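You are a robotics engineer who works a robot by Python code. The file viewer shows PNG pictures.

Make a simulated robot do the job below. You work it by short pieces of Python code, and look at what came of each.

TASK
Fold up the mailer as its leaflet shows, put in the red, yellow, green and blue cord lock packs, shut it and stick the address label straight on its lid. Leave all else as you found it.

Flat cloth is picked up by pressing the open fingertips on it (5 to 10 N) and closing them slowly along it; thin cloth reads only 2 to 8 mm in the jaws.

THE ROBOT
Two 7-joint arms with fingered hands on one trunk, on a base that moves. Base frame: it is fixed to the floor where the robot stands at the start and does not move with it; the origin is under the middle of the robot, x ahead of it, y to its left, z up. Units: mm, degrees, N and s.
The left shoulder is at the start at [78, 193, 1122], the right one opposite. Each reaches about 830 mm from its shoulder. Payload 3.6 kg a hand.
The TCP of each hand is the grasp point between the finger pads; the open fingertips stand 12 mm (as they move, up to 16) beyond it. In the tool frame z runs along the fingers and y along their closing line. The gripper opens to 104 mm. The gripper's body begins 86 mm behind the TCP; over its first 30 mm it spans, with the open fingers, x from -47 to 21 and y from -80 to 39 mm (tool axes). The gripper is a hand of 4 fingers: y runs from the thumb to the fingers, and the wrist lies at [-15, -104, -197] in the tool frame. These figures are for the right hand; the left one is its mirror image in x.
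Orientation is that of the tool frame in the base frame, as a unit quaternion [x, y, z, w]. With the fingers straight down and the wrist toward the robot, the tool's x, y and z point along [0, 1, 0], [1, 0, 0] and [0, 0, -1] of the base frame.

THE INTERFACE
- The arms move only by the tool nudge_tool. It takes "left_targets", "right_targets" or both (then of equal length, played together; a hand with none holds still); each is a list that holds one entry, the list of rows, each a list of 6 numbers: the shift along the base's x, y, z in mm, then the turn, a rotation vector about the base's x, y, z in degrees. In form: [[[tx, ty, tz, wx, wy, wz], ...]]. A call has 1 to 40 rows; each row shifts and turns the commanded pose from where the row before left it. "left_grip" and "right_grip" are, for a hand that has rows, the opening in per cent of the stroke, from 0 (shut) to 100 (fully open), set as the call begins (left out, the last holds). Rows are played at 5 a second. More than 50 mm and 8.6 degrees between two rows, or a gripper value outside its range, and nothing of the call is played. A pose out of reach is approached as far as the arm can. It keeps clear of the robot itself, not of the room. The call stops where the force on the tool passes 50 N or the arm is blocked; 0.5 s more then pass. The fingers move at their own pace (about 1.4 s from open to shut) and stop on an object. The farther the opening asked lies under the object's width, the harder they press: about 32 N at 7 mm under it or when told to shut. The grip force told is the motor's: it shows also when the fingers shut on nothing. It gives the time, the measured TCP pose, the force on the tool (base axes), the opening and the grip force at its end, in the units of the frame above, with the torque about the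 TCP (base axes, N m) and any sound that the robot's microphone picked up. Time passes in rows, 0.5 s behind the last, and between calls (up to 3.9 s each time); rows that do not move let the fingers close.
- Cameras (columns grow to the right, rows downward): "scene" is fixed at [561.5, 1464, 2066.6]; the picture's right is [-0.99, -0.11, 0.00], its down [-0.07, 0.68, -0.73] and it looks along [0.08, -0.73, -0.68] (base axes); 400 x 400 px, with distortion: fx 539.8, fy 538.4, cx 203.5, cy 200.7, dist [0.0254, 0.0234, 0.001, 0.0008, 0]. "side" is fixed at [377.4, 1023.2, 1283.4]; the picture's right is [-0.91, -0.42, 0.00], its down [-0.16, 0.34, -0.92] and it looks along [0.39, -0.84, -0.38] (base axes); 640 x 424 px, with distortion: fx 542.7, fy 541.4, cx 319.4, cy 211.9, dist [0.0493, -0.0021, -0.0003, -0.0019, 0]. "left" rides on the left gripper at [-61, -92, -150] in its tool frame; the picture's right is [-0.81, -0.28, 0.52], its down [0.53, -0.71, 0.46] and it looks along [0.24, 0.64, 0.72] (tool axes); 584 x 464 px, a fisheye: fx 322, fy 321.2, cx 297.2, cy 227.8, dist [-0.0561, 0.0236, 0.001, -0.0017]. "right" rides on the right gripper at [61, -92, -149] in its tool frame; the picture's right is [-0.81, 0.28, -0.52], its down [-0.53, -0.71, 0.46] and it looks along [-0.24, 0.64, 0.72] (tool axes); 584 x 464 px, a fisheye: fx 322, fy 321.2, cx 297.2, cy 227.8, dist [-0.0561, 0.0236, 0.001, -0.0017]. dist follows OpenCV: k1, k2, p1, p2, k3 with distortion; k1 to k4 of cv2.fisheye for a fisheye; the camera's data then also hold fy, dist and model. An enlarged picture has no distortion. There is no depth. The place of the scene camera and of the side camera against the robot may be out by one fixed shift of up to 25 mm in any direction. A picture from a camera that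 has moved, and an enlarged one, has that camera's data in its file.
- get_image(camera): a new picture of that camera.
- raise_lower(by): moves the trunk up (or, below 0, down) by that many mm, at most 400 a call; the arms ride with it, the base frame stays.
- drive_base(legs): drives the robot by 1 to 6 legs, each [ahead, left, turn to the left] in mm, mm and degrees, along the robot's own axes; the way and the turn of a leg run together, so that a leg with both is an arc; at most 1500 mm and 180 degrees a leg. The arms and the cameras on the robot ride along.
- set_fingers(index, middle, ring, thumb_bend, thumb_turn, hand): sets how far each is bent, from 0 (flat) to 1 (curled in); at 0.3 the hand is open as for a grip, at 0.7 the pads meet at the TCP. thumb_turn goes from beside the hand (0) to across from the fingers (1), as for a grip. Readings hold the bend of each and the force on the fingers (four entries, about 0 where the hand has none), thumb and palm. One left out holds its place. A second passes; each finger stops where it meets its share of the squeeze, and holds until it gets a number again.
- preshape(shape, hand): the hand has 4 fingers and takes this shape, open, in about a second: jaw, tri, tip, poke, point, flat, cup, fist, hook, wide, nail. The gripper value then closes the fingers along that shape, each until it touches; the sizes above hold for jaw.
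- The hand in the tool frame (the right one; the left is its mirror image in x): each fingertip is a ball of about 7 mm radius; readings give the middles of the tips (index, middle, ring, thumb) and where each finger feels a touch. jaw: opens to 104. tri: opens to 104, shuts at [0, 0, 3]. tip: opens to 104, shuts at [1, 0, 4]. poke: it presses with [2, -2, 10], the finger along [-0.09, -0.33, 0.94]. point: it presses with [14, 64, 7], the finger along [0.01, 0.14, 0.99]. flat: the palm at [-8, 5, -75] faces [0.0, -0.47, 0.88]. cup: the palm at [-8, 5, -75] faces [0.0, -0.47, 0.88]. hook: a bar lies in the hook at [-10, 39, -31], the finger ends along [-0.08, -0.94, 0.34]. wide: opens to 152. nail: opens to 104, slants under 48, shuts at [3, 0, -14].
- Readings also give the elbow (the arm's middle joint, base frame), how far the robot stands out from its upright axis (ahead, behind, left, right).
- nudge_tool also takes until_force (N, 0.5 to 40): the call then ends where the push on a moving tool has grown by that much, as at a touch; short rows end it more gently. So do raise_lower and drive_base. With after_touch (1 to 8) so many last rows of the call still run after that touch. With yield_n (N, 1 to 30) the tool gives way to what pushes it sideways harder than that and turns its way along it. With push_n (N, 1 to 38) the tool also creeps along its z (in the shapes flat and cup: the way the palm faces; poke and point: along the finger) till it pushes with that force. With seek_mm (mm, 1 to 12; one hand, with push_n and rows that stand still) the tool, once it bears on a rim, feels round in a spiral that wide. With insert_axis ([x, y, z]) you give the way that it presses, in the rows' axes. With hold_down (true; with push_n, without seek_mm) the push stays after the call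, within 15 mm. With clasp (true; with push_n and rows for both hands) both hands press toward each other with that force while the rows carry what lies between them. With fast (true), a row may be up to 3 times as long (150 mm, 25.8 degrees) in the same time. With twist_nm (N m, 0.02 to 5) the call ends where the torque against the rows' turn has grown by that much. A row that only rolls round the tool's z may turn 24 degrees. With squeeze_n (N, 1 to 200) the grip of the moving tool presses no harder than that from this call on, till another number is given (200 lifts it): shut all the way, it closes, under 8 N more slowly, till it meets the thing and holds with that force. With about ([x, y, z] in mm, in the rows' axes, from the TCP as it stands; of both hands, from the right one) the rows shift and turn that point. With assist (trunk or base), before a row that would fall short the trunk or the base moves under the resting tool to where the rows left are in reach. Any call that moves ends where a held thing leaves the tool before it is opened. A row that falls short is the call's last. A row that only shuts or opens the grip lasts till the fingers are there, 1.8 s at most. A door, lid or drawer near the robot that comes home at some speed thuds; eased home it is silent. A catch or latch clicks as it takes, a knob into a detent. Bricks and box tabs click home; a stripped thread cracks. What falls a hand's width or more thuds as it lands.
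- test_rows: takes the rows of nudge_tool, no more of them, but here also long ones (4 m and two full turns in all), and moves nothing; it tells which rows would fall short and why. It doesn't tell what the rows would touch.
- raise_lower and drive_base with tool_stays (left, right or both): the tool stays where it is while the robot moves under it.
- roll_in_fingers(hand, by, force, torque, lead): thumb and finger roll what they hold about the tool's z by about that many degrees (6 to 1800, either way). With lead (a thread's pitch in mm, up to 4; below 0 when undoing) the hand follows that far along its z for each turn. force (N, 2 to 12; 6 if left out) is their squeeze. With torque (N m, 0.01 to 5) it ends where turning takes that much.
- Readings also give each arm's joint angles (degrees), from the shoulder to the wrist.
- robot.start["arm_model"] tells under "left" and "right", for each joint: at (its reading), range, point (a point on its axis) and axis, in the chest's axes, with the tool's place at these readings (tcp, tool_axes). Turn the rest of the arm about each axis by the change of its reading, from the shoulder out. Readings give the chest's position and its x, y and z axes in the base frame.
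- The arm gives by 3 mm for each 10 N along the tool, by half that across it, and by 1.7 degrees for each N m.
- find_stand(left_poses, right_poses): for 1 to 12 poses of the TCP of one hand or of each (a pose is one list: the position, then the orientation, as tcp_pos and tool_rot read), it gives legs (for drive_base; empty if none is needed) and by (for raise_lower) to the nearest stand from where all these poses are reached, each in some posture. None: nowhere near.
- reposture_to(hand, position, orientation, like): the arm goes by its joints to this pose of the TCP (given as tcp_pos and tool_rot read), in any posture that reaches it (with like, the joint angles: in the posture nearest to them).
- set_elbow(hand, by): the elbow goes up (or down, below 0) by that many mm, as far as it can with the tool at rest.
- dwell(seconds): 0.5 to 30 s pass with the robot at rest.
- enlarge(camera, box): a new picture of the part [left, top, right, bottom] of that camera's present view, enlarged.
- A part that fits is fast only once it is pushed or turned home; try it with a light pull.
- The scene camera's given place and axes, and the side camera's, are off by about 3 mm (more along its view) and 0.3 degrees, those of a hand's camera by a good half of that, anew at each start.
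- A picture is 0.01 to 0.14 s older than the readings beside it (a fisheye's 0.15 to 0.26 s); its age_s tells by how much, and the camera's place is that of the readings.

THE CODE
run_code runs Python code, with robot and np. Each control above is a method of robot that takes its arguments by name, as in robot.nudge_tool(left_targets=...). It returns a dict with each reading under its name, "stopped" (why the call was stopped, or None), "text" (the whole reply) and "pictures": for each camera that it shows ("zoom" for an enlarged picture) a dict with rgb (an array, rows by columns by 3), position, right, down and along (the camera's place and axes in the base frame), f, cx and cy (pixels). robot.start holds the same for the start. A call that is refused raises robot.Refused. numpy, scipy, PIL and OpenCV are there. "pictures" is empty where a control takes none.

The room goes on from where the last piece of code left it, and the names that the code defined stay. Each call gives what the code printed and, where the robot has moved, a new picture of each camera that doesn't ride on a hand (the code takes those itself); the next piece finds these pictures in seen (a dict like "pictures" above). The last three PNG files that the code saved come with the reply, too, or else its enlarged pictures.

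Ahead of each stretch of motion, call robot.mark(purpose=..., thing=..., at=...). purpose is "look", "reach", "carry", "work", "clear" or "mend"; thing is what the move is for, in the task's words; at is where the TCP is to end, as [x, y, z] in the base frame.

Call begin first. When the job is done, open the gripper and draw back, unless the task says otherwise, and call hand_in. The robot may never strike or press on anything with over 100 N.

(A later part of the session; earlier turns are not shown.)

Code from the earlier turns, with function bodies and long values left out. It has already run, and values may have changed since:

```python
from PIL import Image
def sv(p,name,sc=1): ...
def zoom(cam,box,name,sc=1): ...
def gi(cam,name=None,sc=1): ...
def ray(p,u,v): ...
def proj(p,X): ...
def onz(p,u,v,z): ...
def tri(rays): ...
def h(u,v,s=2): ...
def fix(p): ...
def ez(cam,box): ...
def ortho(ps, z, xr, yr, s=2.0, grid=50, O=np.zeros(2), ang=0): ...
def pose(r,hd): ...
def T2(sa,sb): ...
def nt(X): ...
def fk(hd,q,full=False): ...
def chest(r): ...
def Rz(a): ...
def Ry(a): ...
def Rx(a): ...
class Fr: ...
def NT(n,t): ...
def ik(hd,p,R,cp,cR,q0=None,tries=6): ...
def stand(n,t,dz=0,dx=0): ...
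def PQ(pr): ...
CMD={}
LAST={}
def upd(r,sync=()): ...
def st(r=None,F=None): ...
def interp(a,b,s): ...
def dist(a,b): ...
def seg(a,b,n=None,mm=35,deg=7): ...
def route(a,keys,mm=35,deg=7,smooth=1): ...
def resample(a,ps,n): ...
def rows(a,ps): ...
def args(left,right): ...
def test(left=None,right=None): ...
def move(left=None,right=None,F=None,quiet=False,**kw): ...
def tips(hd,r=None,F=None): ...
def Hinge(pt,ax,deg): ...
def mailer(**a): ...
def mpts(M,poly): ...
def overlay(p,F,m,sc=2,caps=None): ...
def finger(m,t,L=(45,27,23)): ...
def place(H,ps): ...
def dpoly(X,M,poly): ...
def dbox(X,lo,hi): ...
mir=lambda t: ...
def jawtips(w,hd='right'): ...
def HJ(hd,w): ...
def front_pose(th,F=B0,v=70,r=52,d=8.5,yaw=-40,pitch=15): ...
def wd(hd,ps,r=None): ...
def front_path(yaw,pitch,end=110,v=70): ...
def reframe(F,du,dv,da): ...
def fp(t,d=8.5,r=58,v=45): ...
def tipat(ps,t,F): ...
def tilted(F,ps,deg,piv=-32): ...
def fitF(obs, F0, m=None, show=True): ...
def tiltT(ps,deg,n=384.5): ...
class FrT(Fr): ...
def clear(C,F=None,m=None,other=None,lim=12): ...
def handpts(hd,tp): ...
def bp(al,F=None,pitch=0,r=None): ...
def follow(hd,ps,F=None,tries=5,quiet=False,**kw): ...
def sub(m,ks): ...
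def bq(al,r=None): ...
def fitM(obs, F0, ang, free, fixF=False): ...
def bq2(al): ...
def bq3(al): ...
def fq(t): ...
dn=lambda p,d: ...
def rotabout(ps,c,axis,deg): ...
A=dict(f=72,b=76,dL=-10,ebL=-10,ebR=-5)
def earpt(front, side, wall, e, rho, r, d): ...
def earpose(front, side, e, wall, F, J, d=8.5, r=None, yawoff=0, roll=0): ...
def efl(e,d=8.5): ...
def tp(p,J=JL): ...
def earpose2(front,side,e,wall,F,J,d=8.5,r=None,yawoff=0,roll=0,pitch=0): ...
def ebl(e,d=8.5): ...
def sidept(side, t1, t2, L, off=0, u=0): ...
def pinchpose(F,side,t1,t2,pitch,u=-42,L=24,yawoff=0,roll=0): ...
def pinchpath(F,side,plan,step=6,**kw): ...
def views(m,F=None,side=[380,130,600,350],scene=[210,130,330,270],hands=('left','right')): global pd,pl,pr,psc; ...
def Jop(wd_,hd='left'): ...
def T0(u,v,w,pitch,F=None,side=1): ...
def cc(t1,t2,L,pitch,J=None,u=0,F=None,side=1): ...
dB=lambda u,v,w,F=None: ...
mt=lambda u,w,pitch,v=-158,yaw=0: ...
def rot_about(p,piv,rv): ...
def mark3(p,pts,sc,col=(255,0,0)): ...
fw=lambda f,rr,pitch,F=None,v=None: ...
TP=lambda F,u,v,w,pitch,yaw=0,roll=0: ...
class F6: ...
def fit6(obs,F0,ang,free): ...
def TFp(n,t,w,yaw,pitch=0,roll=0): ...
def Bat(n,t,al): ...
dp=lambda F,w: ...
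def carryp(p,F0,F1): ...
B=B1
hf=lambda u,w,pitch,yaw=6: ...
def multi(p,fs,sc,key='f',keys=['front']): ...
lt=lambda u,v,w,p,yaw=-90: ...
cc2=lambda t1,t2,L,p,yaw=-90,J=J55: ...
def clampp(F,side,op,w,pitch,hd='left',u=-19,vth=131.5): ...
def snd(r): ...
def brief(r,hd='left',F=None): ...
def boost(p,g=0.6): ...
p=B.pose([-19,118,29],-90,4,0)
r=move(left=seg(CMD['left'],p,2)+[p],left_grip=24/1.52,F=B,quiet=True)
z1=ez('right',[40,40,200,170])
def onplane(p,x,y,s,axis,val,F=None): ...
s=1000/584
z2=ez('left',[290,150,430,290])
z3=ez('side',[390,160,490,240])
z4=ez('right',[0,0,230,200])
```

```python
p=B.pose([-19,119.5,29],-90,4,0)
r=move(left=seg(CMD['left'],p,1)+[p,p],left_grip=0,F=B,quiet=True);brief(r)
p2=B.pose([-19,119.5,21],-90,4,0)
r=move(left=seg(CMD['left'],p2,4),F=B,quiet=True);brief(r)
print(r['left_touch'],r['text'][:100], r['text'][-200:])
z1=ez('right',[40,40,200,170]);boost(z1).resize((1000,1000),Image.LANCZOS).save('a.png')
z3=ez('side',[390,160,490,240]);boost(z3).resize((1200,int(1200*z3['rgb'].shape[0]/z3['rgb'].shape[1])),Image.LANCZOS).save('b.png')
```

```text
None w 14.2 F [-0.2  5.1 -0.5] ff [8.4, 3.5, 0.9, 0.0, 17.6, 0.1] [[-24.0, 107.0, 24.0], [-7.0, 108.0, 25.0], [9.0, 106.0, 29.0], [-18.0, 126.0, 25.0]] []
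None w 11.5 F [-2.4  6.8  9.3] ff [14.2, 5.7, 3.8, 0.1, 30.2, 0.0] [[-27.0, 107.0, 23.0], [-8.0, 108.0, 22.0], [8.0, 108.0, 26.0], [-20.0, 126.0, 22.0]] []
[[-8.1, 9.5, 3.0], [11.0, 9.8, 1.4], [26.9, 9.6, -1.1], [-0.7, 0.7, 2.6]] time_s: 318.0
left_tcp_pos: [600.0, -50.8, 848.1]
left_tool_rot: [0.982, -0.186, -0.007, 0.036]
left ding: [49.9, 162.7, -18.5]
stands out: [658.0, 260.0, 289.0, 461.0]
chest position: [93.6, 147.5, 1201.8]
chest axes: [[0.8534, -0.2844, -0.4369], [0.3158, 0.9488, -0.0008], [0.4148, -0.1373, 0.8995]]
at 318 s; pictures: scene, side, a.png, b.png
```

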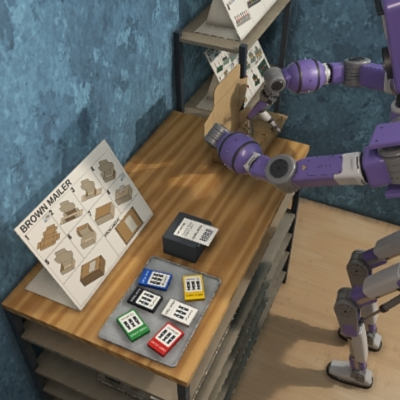

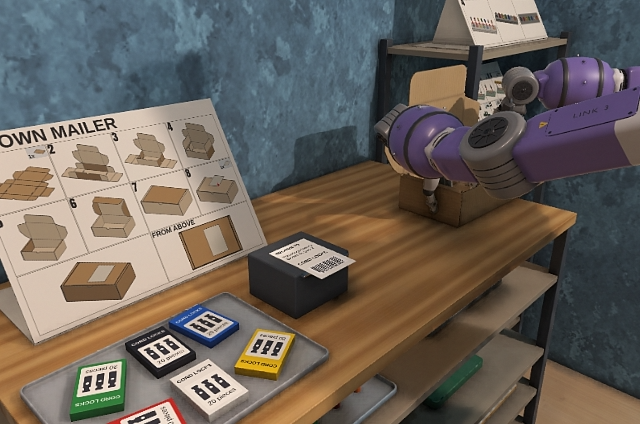

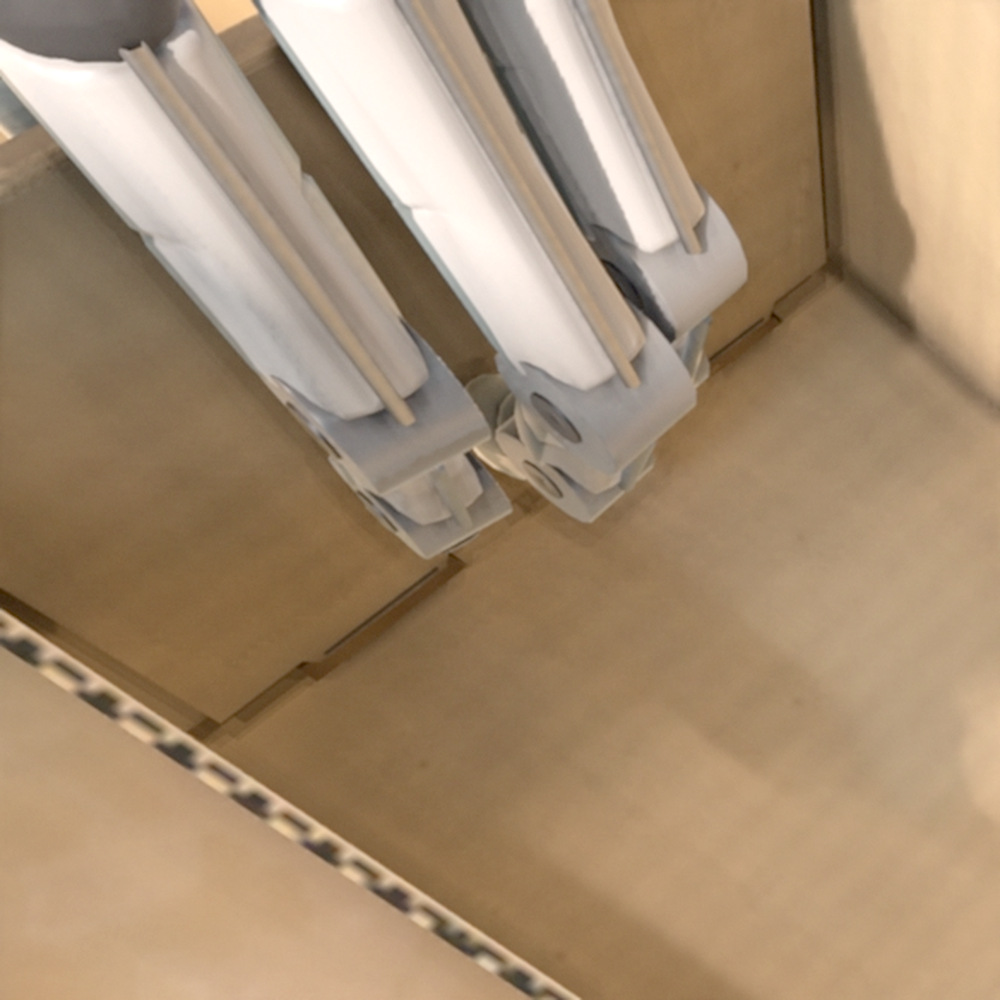

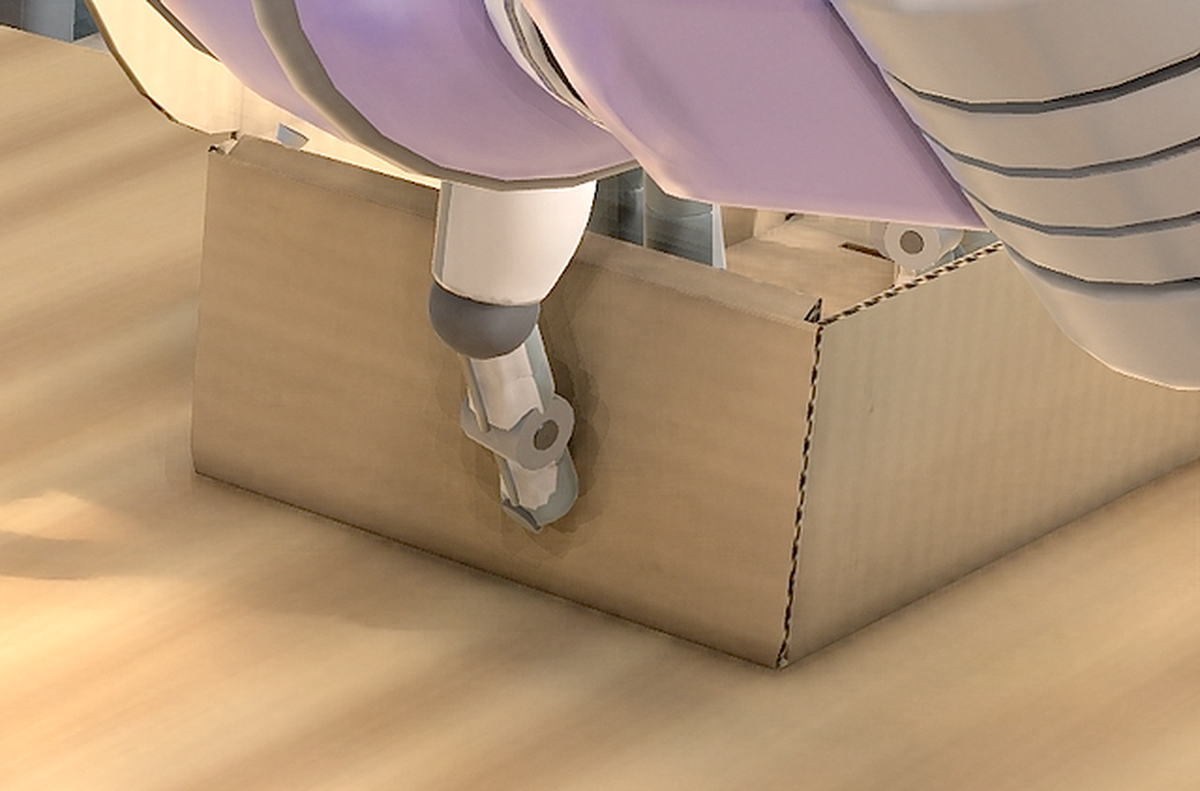

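```python
p2=B.pose([-19,121,14],-90,4,0)
r=move(left=seg(CMD['left'],p2,4),F=B,quiet=True);brief(r)
print(r['left_touch'],r['text'][:100], r['text'][-200:])
z1=ez('right',[40,40,200,170]);boost(z1).resize((1000,1000),Image.LANCZOS).save('a.png')
z3=ez('side',[390,160,490,240]);boost(z3).resize((1200,int(1200*z3['rgb'].shape[0]/z3['rgb'].shape[1])),Image.LANCZOS).save('b.png')
```

```text
None w 11.8 F [-4.2  6.6 19.1] ff [16.3, 7.3, 3.9, 0.0, 35.1, 0.0] [[-27.0, 109.0, 21.0], [-8.0, 109.0, 21.0], [8.0, 108.0, 24.0], [-20.0, 127.0, 21.0]] []
[[-8.9, 10.5, 2.5], [10.9, 9.7, 1.8], [26.6, 9.7, -1.1], [-0.6, 1.2, 0.9]] time_s: 319.3
left_tcp_pos: [600.8, -50.0, 846.9]
left_tool_rot: [0.982, -0.187, -0.006, 0.039]
left ading: [49.9, 162.6, -18.5]
stands out: [657.0, 260.0, 288.0, 461.0]
chest position: [93.1, 147.9, 1201.8]
chest axes: [[0.8536, -0.2845, -0.4364], [0.3158, 0.9488, -0.0009], [0.4143, -0.137, 0.8997]]
at 320 s; pictures: scene, side, a.png, b.png
```

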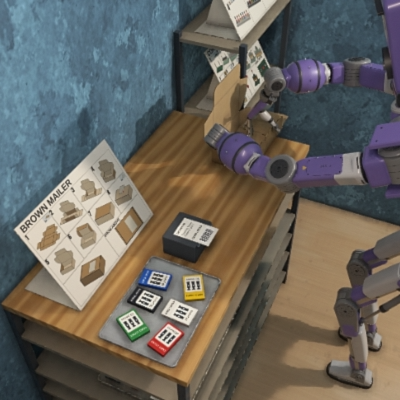

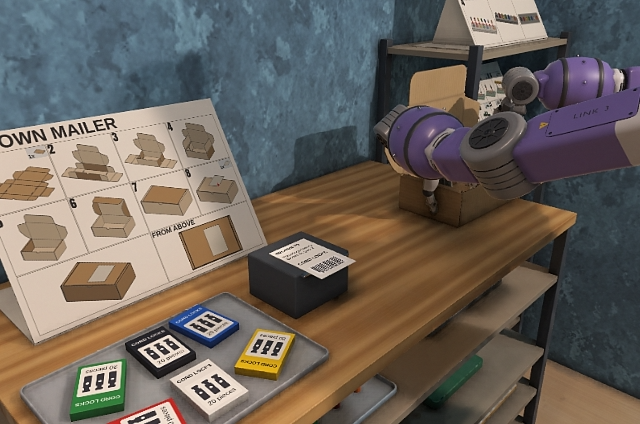

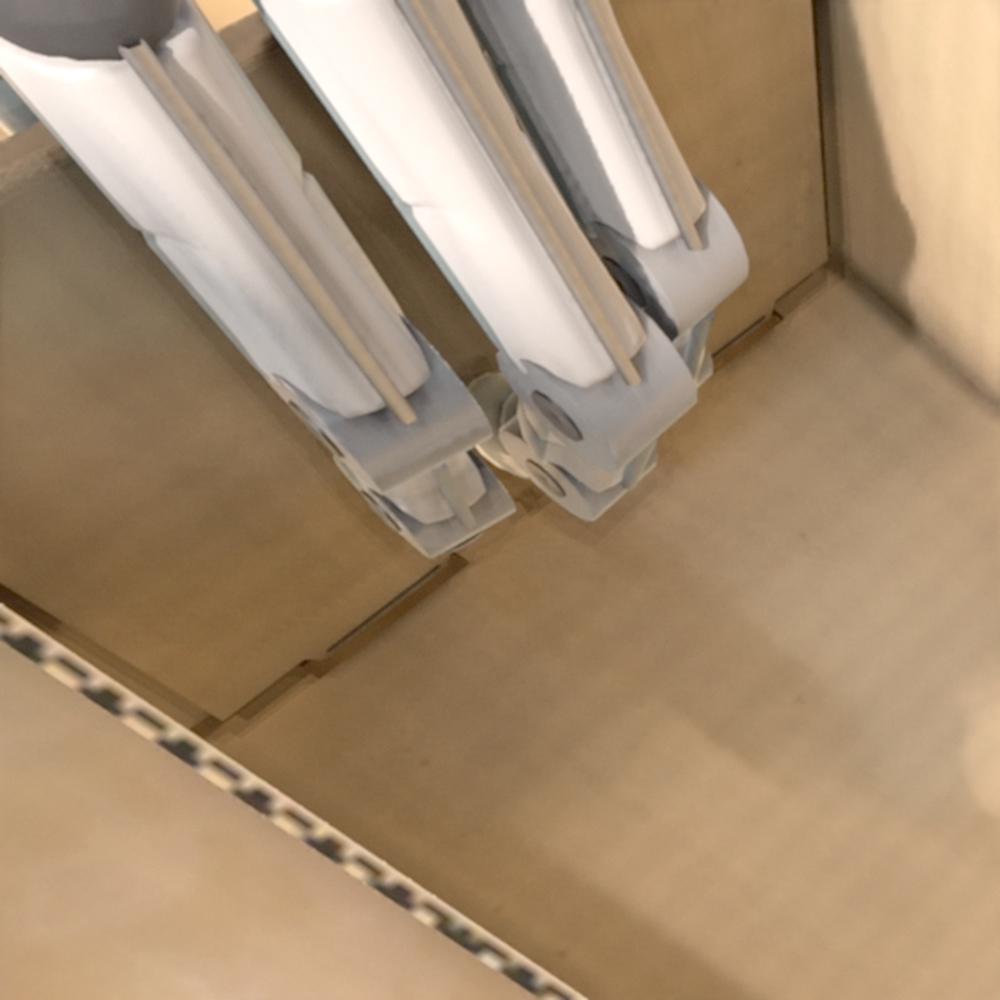

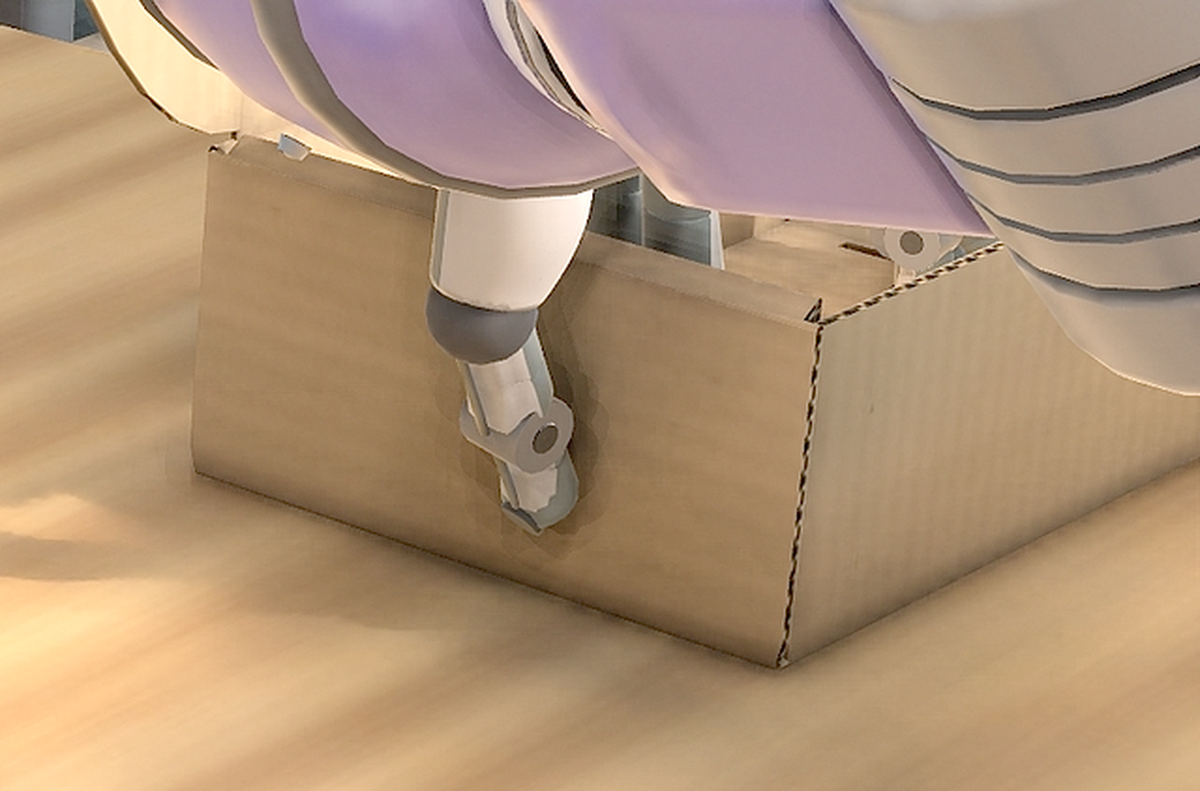

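```python
z1=ez('right',[60,105,130,175]);boost(z1,0.8).resize((1168,1168),Image.LANCZOS).save('a.png')
z2=ez('left',[290,130,430,270]);boost(z2,1).resize((1000,1000),Image.LANCZOS).save('b.png')
z3=ez('side',[445,170,475,200]);boost(z3,1).resize((900,int(900*z3['rgb'].shape[0]/z3['rgb'].shape[1])),Image.LANCZOS).save('c.png')
print(list(LAST['r'].keys()))
```

```text
['stopped', 'text', 'time_s', 'left_tcp_pos', 'left_tool_rot', 'left_contact_force', 'left_ft_torque', 'left_gripper_width', 'left_finger_force', 'left_shape', 'left_bend', 'left_finger forces', 'left_fingertips', 'left_touch', 'left_joint angles', 'left_elbow', 'right_tcp_pos', 'right_tool_rot', 'right_contact_force', 'right_ft_torque', 'right_gripper_width', 'right_finger_force', 'right_shape', 'right_bend', 'right_finger forces', 'right_fingertips', 'right_touch', 'right_joint angles', 'right_elbow', "left joints allow a turn about the tool's z of", 'trunk travel left (down, up)', 'robot x, y, heading', 'stands out', 'chest position', 'chest axes', 'pictures']
at 320 s; pictures: a.png, b.png, c.png
```

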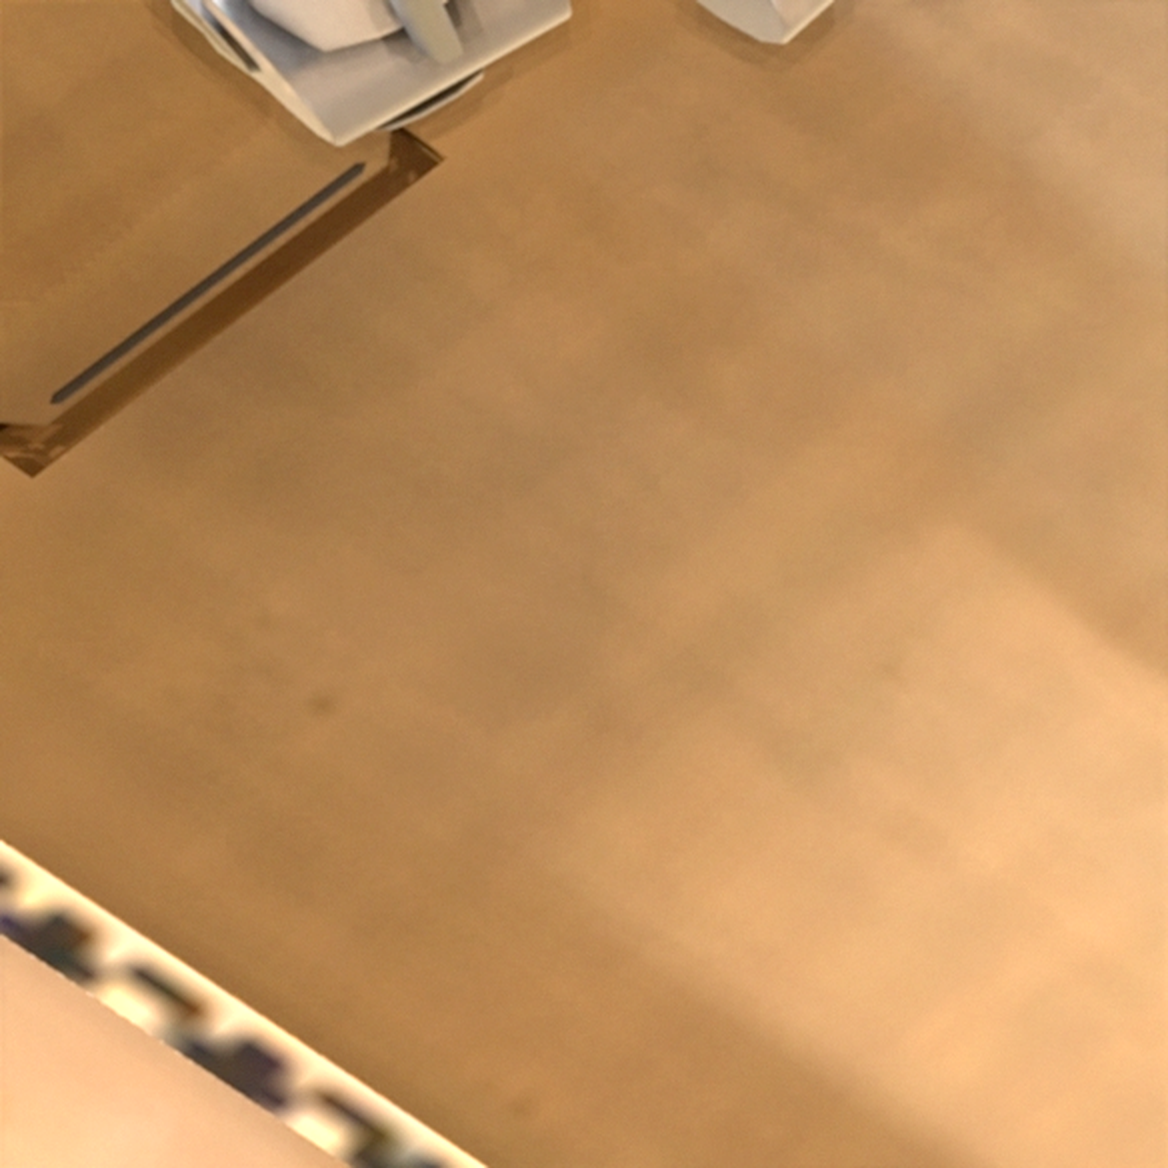

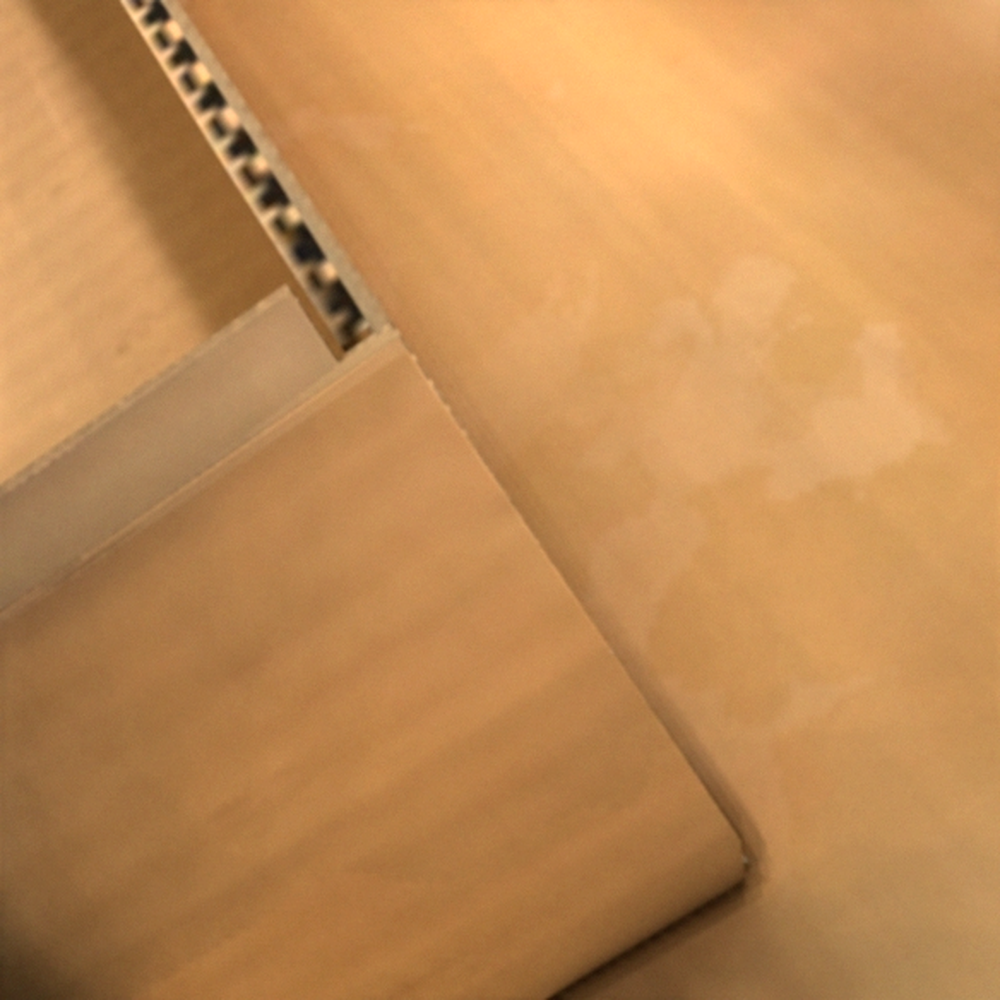

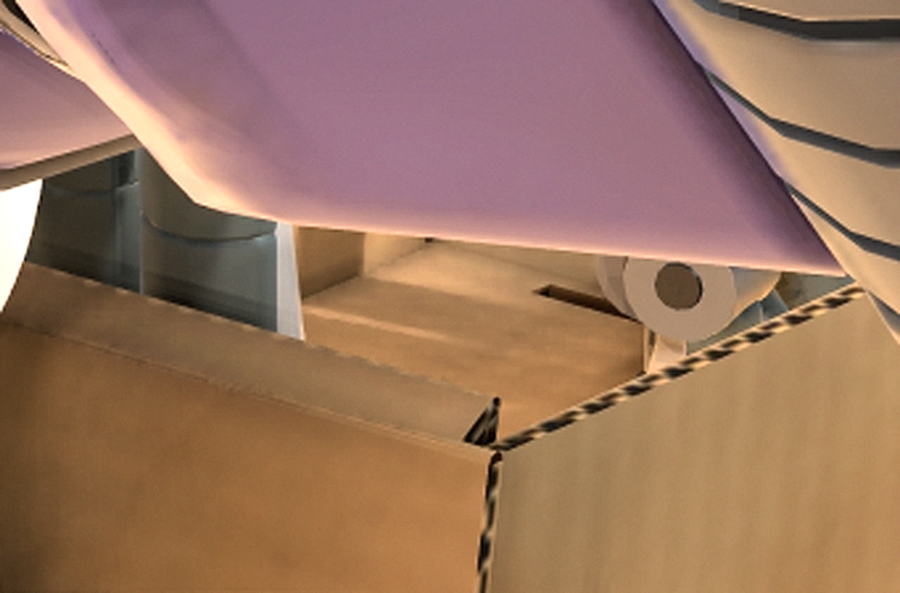

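```python
X=B.P(-75,118,76)
def zoomat(cam,X,half=25,size=900,g=0.8):
    p=gi(cam);c=proj(p,np.array([X]))[0]
    z=ez(cam,[int(c[0]-half),int(c[1]-half),int(c[0]+half),int(c[1]+half)])
    im=boost(z,g);s=size/im.width
    return z,im.resize((size,int(im.height*s)),Image.LANCZOS),s
zl,il,sl=zoomat('left',X);zr,ir,sr=zoomat('right',X)
il.save('a.png');ir.save('b.png');print(sl,sr,B.inv(zl['position']),B.inv(zr['position']))
zb,ib,sb=zoomat('right',B.P(60,115,0),20);ib.save('c.png')
```

```text
Traceback (most recent call last):
  File "code148", line 7, in <module>
    zl,il,sl=zoomat('left',X);zr,ir,sr=zoomat('right',X)
                                       ~~~~~~^^^^^^^^^^^
  File "code148", line 4, in zoomat
    z=ez(cam,[int(c[0]-half),int(c[1]-half),int(c[0]+half),int(c[1]+half)])
  File "code6", line 6, in ez
    p=robot.enlarge(camera=cam,box=box)['pictures']['zoom']
      ~~~~~~~~~~~~~^^^^^^^^^^^^^^^^^^^^
Refused: -36 is not a number from 0 to 584
at 320 s; pictures: 556_zoom.png
```

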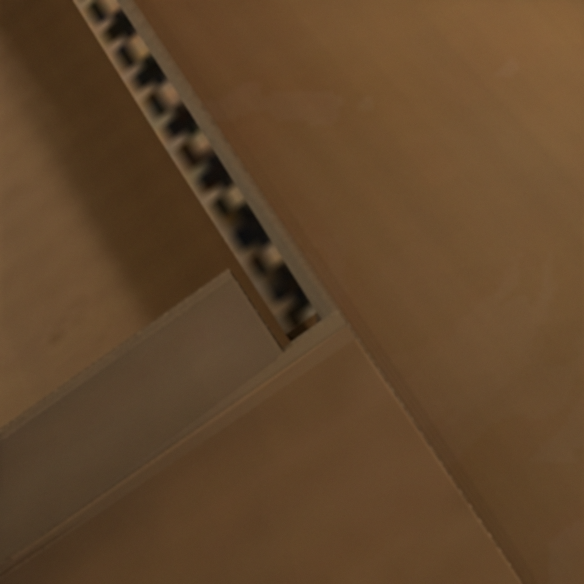

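```python
def zoomat(cam,X,half=25,size=900,g=0.8):
    p=gi(cam);c=proj(p,np.array([X]))[0];H,W=p['rgb'].shape[:2]
    x0=int(np.clip(c[0]-half,0,W-2*half));y0=int(np.clip(c[1]-half,0,H-2*half))
    z=ez(cam,[x0,y0,x0+2*half,y0+2*half])
    im=boost(z,g);s=size/im.width
    return z,im.resize((size,int(im.height*s)),Image.LANCZOS),s
zl,il,sl=zoomat('left',X);zr,ir,sr=zoomat('right',X,45,1168)
il.save('a.png');ir.save('b.png');print(sl,sr,B.inv(zl['position']),B.inv(zr['position']),proj(zr,np.array([X]))*sr)
zb,ib,sb=zoomat('right',B.P(60,115,0),20);ib.save('c.png')
```

```text
1.5410958904109588 2.0 [-78.5 227.4 165.6] [-71.8 -21.1 208.4] [[ 27.8 526.7]]
at 320 s; pictures: a.png, b.png, c.png
```

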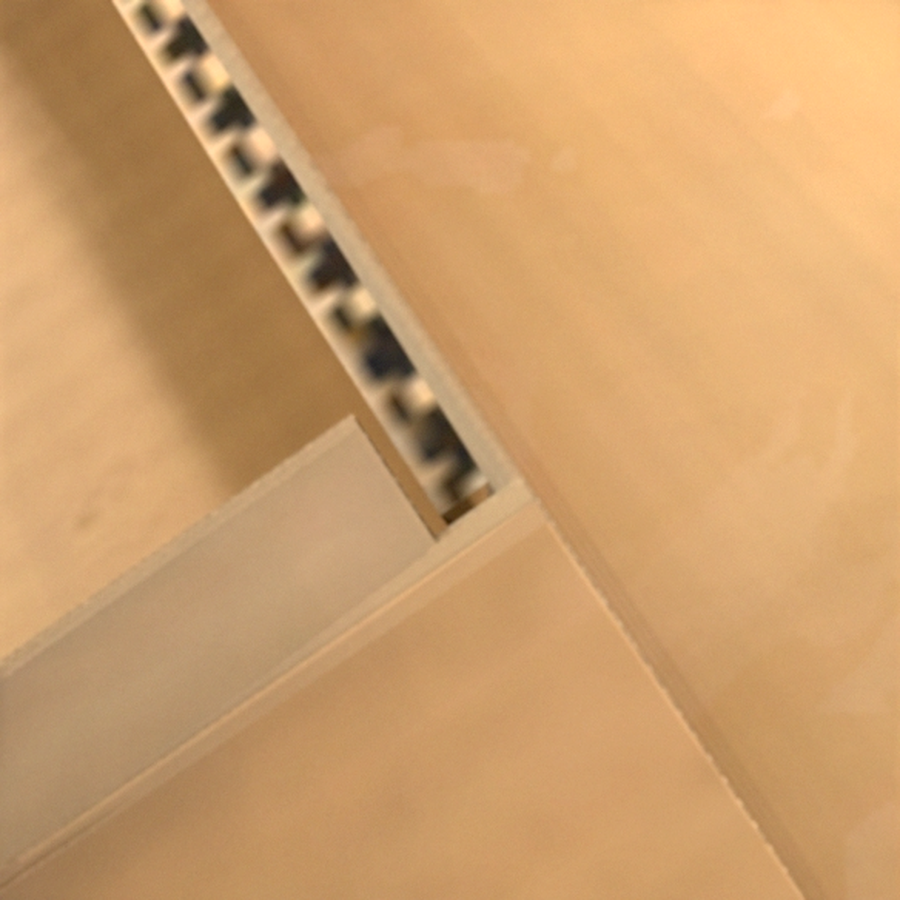

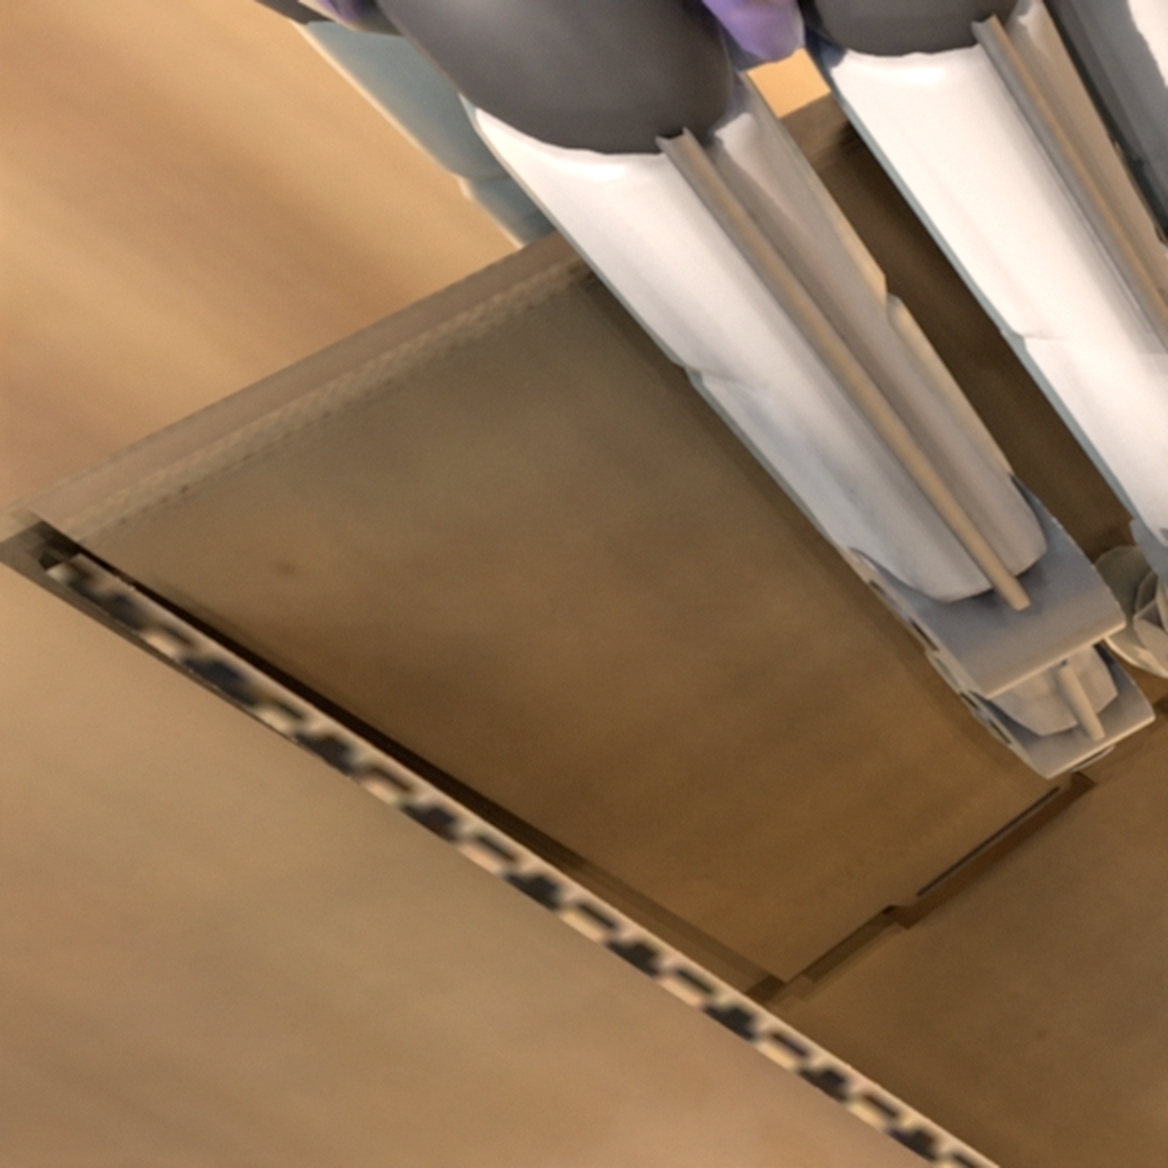

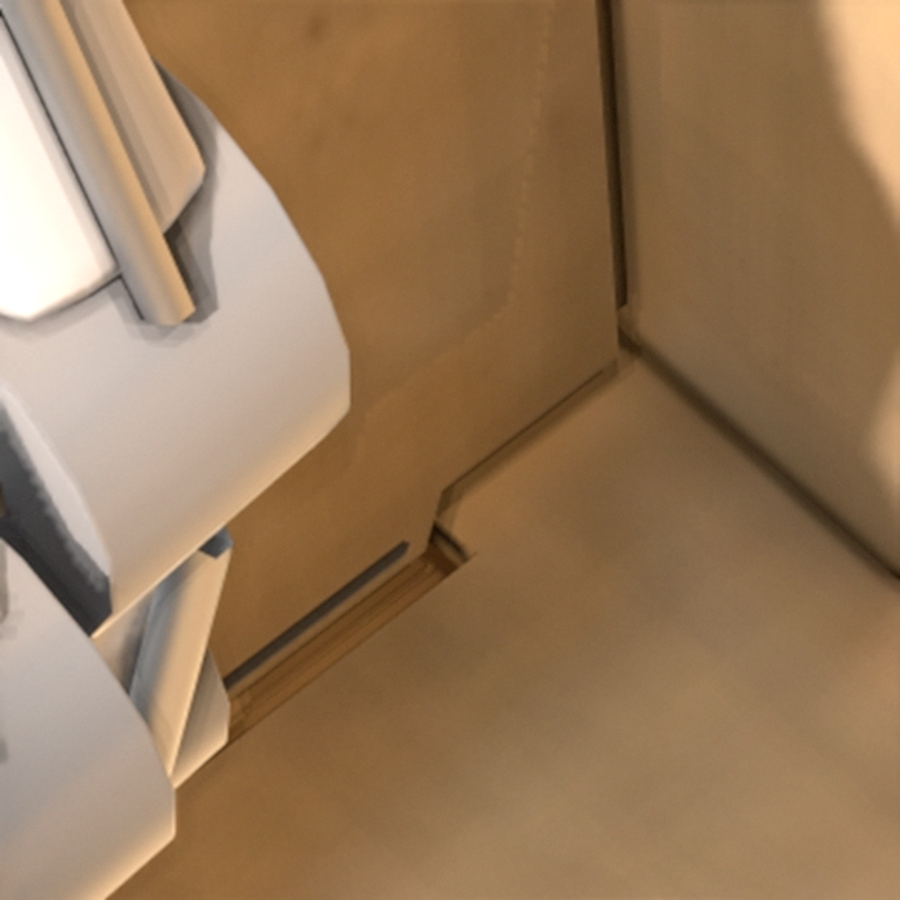

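```python
fs=onplane(zr,905,927,sr,2,0);bs=onplane(zb,470,560,sb,2,0);print('slots',fs,bs,'front slot other end',onplane(zr,1093,786,sr,2,0))
uc=(fs[0]+bs[0])/2
for nm,f_,b_ in[('shoulder',(888,905),(442,490)),('tip',(915,907),(428,548)),('corner',(785,982),(617,360)),('bar',(917,895),(408,543))]:
    for w in(-2,0,2,4,6):
        a=onplane(zr,*f_,sr,2,w);b=onplane(zb,*b_,sb,2,w);print(nm,w,'asym',round((a[0]+b[0])/2-uc,2),'half',round((b[0]-a[0])/2,1),'dv',round(a[1]-fs[1],1),round(b[1]-bs[1],1))
def tri2(obs):
    M=np.zeros((3,3));y=np.zeros(3)
    for p,u,v,s in obs:
        o,d=ray(p,*h(u,v,s));d=d/np.linalg.norm(d);P=np.eye(3)-np.outer(d,d);M+=P;y+=P@o
    return B.inv(np.linalg.solve(M,y))
print('bridge inner',tri2([(zl,354,416,sl),(zr,72,540,sr)]),'bridge outer',tri2([(zl,438,540,sl),(zr,32,511,sr)]),'front wall top',tri2([(zl,445,515,sl),(zr,82,553,sr)]))
```

```text
slots [-56.3 112.7  -0. ] [ 55.9 112.9   0. ] front slot other end [-25.1 112.5   0. ]
shoulder -2 asym 2.41 half 57.3 dv 4.6 5.2
shoulder 0 asym 1.71 half 56.8 dv 3.3 3.8
shoulder 2 asym 1.0 half 56.2 dv 2.0 2.5
shoulder 4 asym 0.3 half 55.7 dv 0.6 1.2
shoulder 6 asym -0.4 half 55.2 dv -0.7 -0.1
tip -2 asym 1.5 half 54.5 dv 2.5 3.1
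tip 0 asym 0.8 half 54.0 dv 1.2 1.8
tip 2 asym 0.11 half 53.5 dv -0.1 0.5
tip 4 asym -0.59 half 53.0 dv -1.4 -0.8
tip 6 asym -1.28 half 52.5 dv -2.7 -2.1
corner -2 asym 2.25 half 72.9 dv 4.6 5.2
corner 0 asym 1.55 half 72.2 dv 3.3 3.8
corner 2 asym 0.84 half 71.5 dv 2.0 2.5
corner 4 asym 0.14 half 70.9 dv 0.6 1.2
corner 6 asym -0.56 half 70.2 dv -0.7 -0.1
bar -2 asym 1.9 half 53.5 dv 3.5 4.0
bar 0 asym 1.2 half 53.0 dv 2.2 2.7
bar 2 asym 0.5 half 52.5 dv 0.9 1.4
bar 4 asym -0.2 half 52.0 dv -0.4 0.1
bar 6 asym -0.9 half 51.4 dv -1.7 -1.3
bridge inner [-73.5 114.2  77.8] bridge outer [-73.6 120.1  74.7] front wall top [-74.2 117.6  73.5]
at 320 s; pictures: none, as the robot has not moved
```

```python
r=LAST['r']
HLnow=place(handpts('left',r['left_fingertips']),pose(r,'left'))
# approx poke hand: index at [2,-2,3], the others curled
POKE=np.array([[4,0,3.],[-11,-8,-25],[-27,-8,-28],[8,-35,-25]])
HP=handpts('right',POKE)
mm_=mailer(**dict(A,sL=90,iL=180,efL=90,ebL=90))
for yaw,pt,ro,u in[(0,30,0,-60),(0,35,15,-60),(0,35,-15,-60),(20,35,0,-60),(40,35,0,-60),(40,45,0,-60),(60,40,0,-62),(30,40,-15,-62),(30,40,15,-62)]:
    p=B.pose([u,115.5,85],yaw,pt,ro,tip=POKE[0])
    print(yaw,pt,ro,'finger dir',B.R.inv().apply(p[1].apply([-0.09,-0.33,0.94])).round(2),clear(place(HP,p),B,mm_,HLnow),wd('right',[p]))
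```

```text
0 30 0 finger dir [ 0.2 -0.1 -1. ] ['efL:indexD 7', 'sL:indexD 5', 'iL:indexD 3', 'OTHER:middleM 7'] [368]
0 35 15 finger dir [ 0.3  0.2 -0.9] ['efL:indexD 7', 'sL:indexD 5', 'iL:indexD 3', 'OTHER:middleM 9'] [359]
0 35 -15 finger dir [ 0.2 -0.3 -0.9] ['efL:indexD 7', 'sL:indexD 5', 'iL:indexD 3', 'OTHER:middleM 11'] [396]
20 35 0 finger dir [ 0.3  0.  -1. ] ['efL:indexD 7', 'sL:indexD 5', 'iL:indexD 3', 'OTHER:middleM 5'] [359]
40 35 0 finger dir [ 0.3  0.1 -1. ] ['efL:indexD 7', 'sL:indexD 5', 'iL:indexD 3', 'OTHER:ringM 1'] [383]
40 45 0 finger dir [ 0.4  0.2 -0.9] ['front:thumbD 10', 'efL:indexD 7', 'sL:indexD 5', 'iL:indexD 3', 'OTHER:ringM 6'] [391]
60 40 0 finger dir [ 0.2  0.3 -0.9] ['front:thumbD 5', 'efL:indexD 6', 'sL:indexD 5', 'iL:indexD 3', 'OTHER:ringM -6'] [434]
30 40 -15 finger dir [ 0.4 -0.1 -0.9] ['front:indexD 11', 'efL:indexD 6', 'sL:indexD 5', 'iL:indexD 3', 'OTHER:middleM 13'] [359]
30 40 15 finger dir [ 0.2  0.3 -0.9] ['front:indexD 11', 'efL:indexD 6', 'sL:indexD 5', 'iL:indexD 3', 'OTHER:middleM 2'] [395]
at 320 s; pictures: none, as the robot has not moved
```

```python
c=CMD['right']
k1=(c[0]+dB(-3,0,62),c[1]);k2=B.pose([-60,-5,150],0,15,0)
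ps=route(c,[k1,k2],mm=40,deg=8)
tgt=B.pose([-63,115.5,105],0,42,0,tip=POKE[0])
rr=robot.test_rows(**args(None,ps+seg(k2,tgt))[0]);print(rr['text'][:200])
for p in ps: print(clear(place(handpts('right',r['right_fingertips']),p),B,mm_,HLnow,lim=8))
if 'every row' in rr['text']:
    robot.mark(purpose='reach',thing='mailer left side wall',at=list(map(float,tgt[0])))
    r=follow('right',ps,F=B,quiet=True)
    r=robot.preshape(shape='poke',hand='right');LAST['r']=r
    print(r['right_fingertips'],r['right_bend'])
    HP=handpts('right',r['right_fingertips']);PK=np.array(r['right_fingertips'][0])
    tgt=B.pose([-63,115.5,100],0,42,0,tip=PK)
    HLnow=place(handpts('left',r['left_fingertips']),pose(r,'left'))
    print(clear(place(HP,tgt),B,mm_,HLnow),clear(place(HP,(tgt[0]+dB(0,0,-20),tgt[1])),B,mm_,HLnow))
    st(F=B)
views(mm_,B,scene=[200,70,330,200],side=[380,50,600,270])
```

```text
every row is in reach
right fingertips at the last pose, as now bent (base frame): [[596.0, -55.0, 967.0], [592.0, -71.0, 967.0], [584.0, -85.0, 970.0], [511.0, -28.0, 889.0]]
[]
[]
[]
[]
[]
[]
[]
[]
[[2.1, 3.0, 4.1], [-8.5, -3.5, -41.7], [-24.4, -7.6, -50.7], [10.0, 1.2, -38.1]] [0.7, 0.9, 0.92, 1.0, 0.96]
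['OTHER:indexD 17'] ['front:indexD 8', 'efL:indexD 2', 'sL:indexD 1', 'iL:indexD -2', 'OTHER:middleP 19']
stopped: None | t 324.8 | sound None
left pos [-18.1 121.7  23.4] err [1.1 0.3 9.4] rot err [-0.5  0.  -0.5] F [-4.4  6.4 19. ] w 11.8 wide
    q [88.5, 7.6, -56.7, 44.1, 89.7, -72.1, -71.3] ff [16.6, 7.3, 3.9, 0.0, 34.7, 0.1]
right pos [-62.   -5.7 148.4] err [-2.1  0.1 -1.6] rot err [ 0.4 -0.1 -0.4] F [1.2 0.5 0.4] w 0.1 poke
    q [89.0, 51.4, -69.6, 124.9, 26.2, -81.5, 73.0] ff [0.1, 0.0, 0.0, 0.1, 0.0, 0.1]
at 325 s; pictures: scene, side, a.png, b.png, c.png
```

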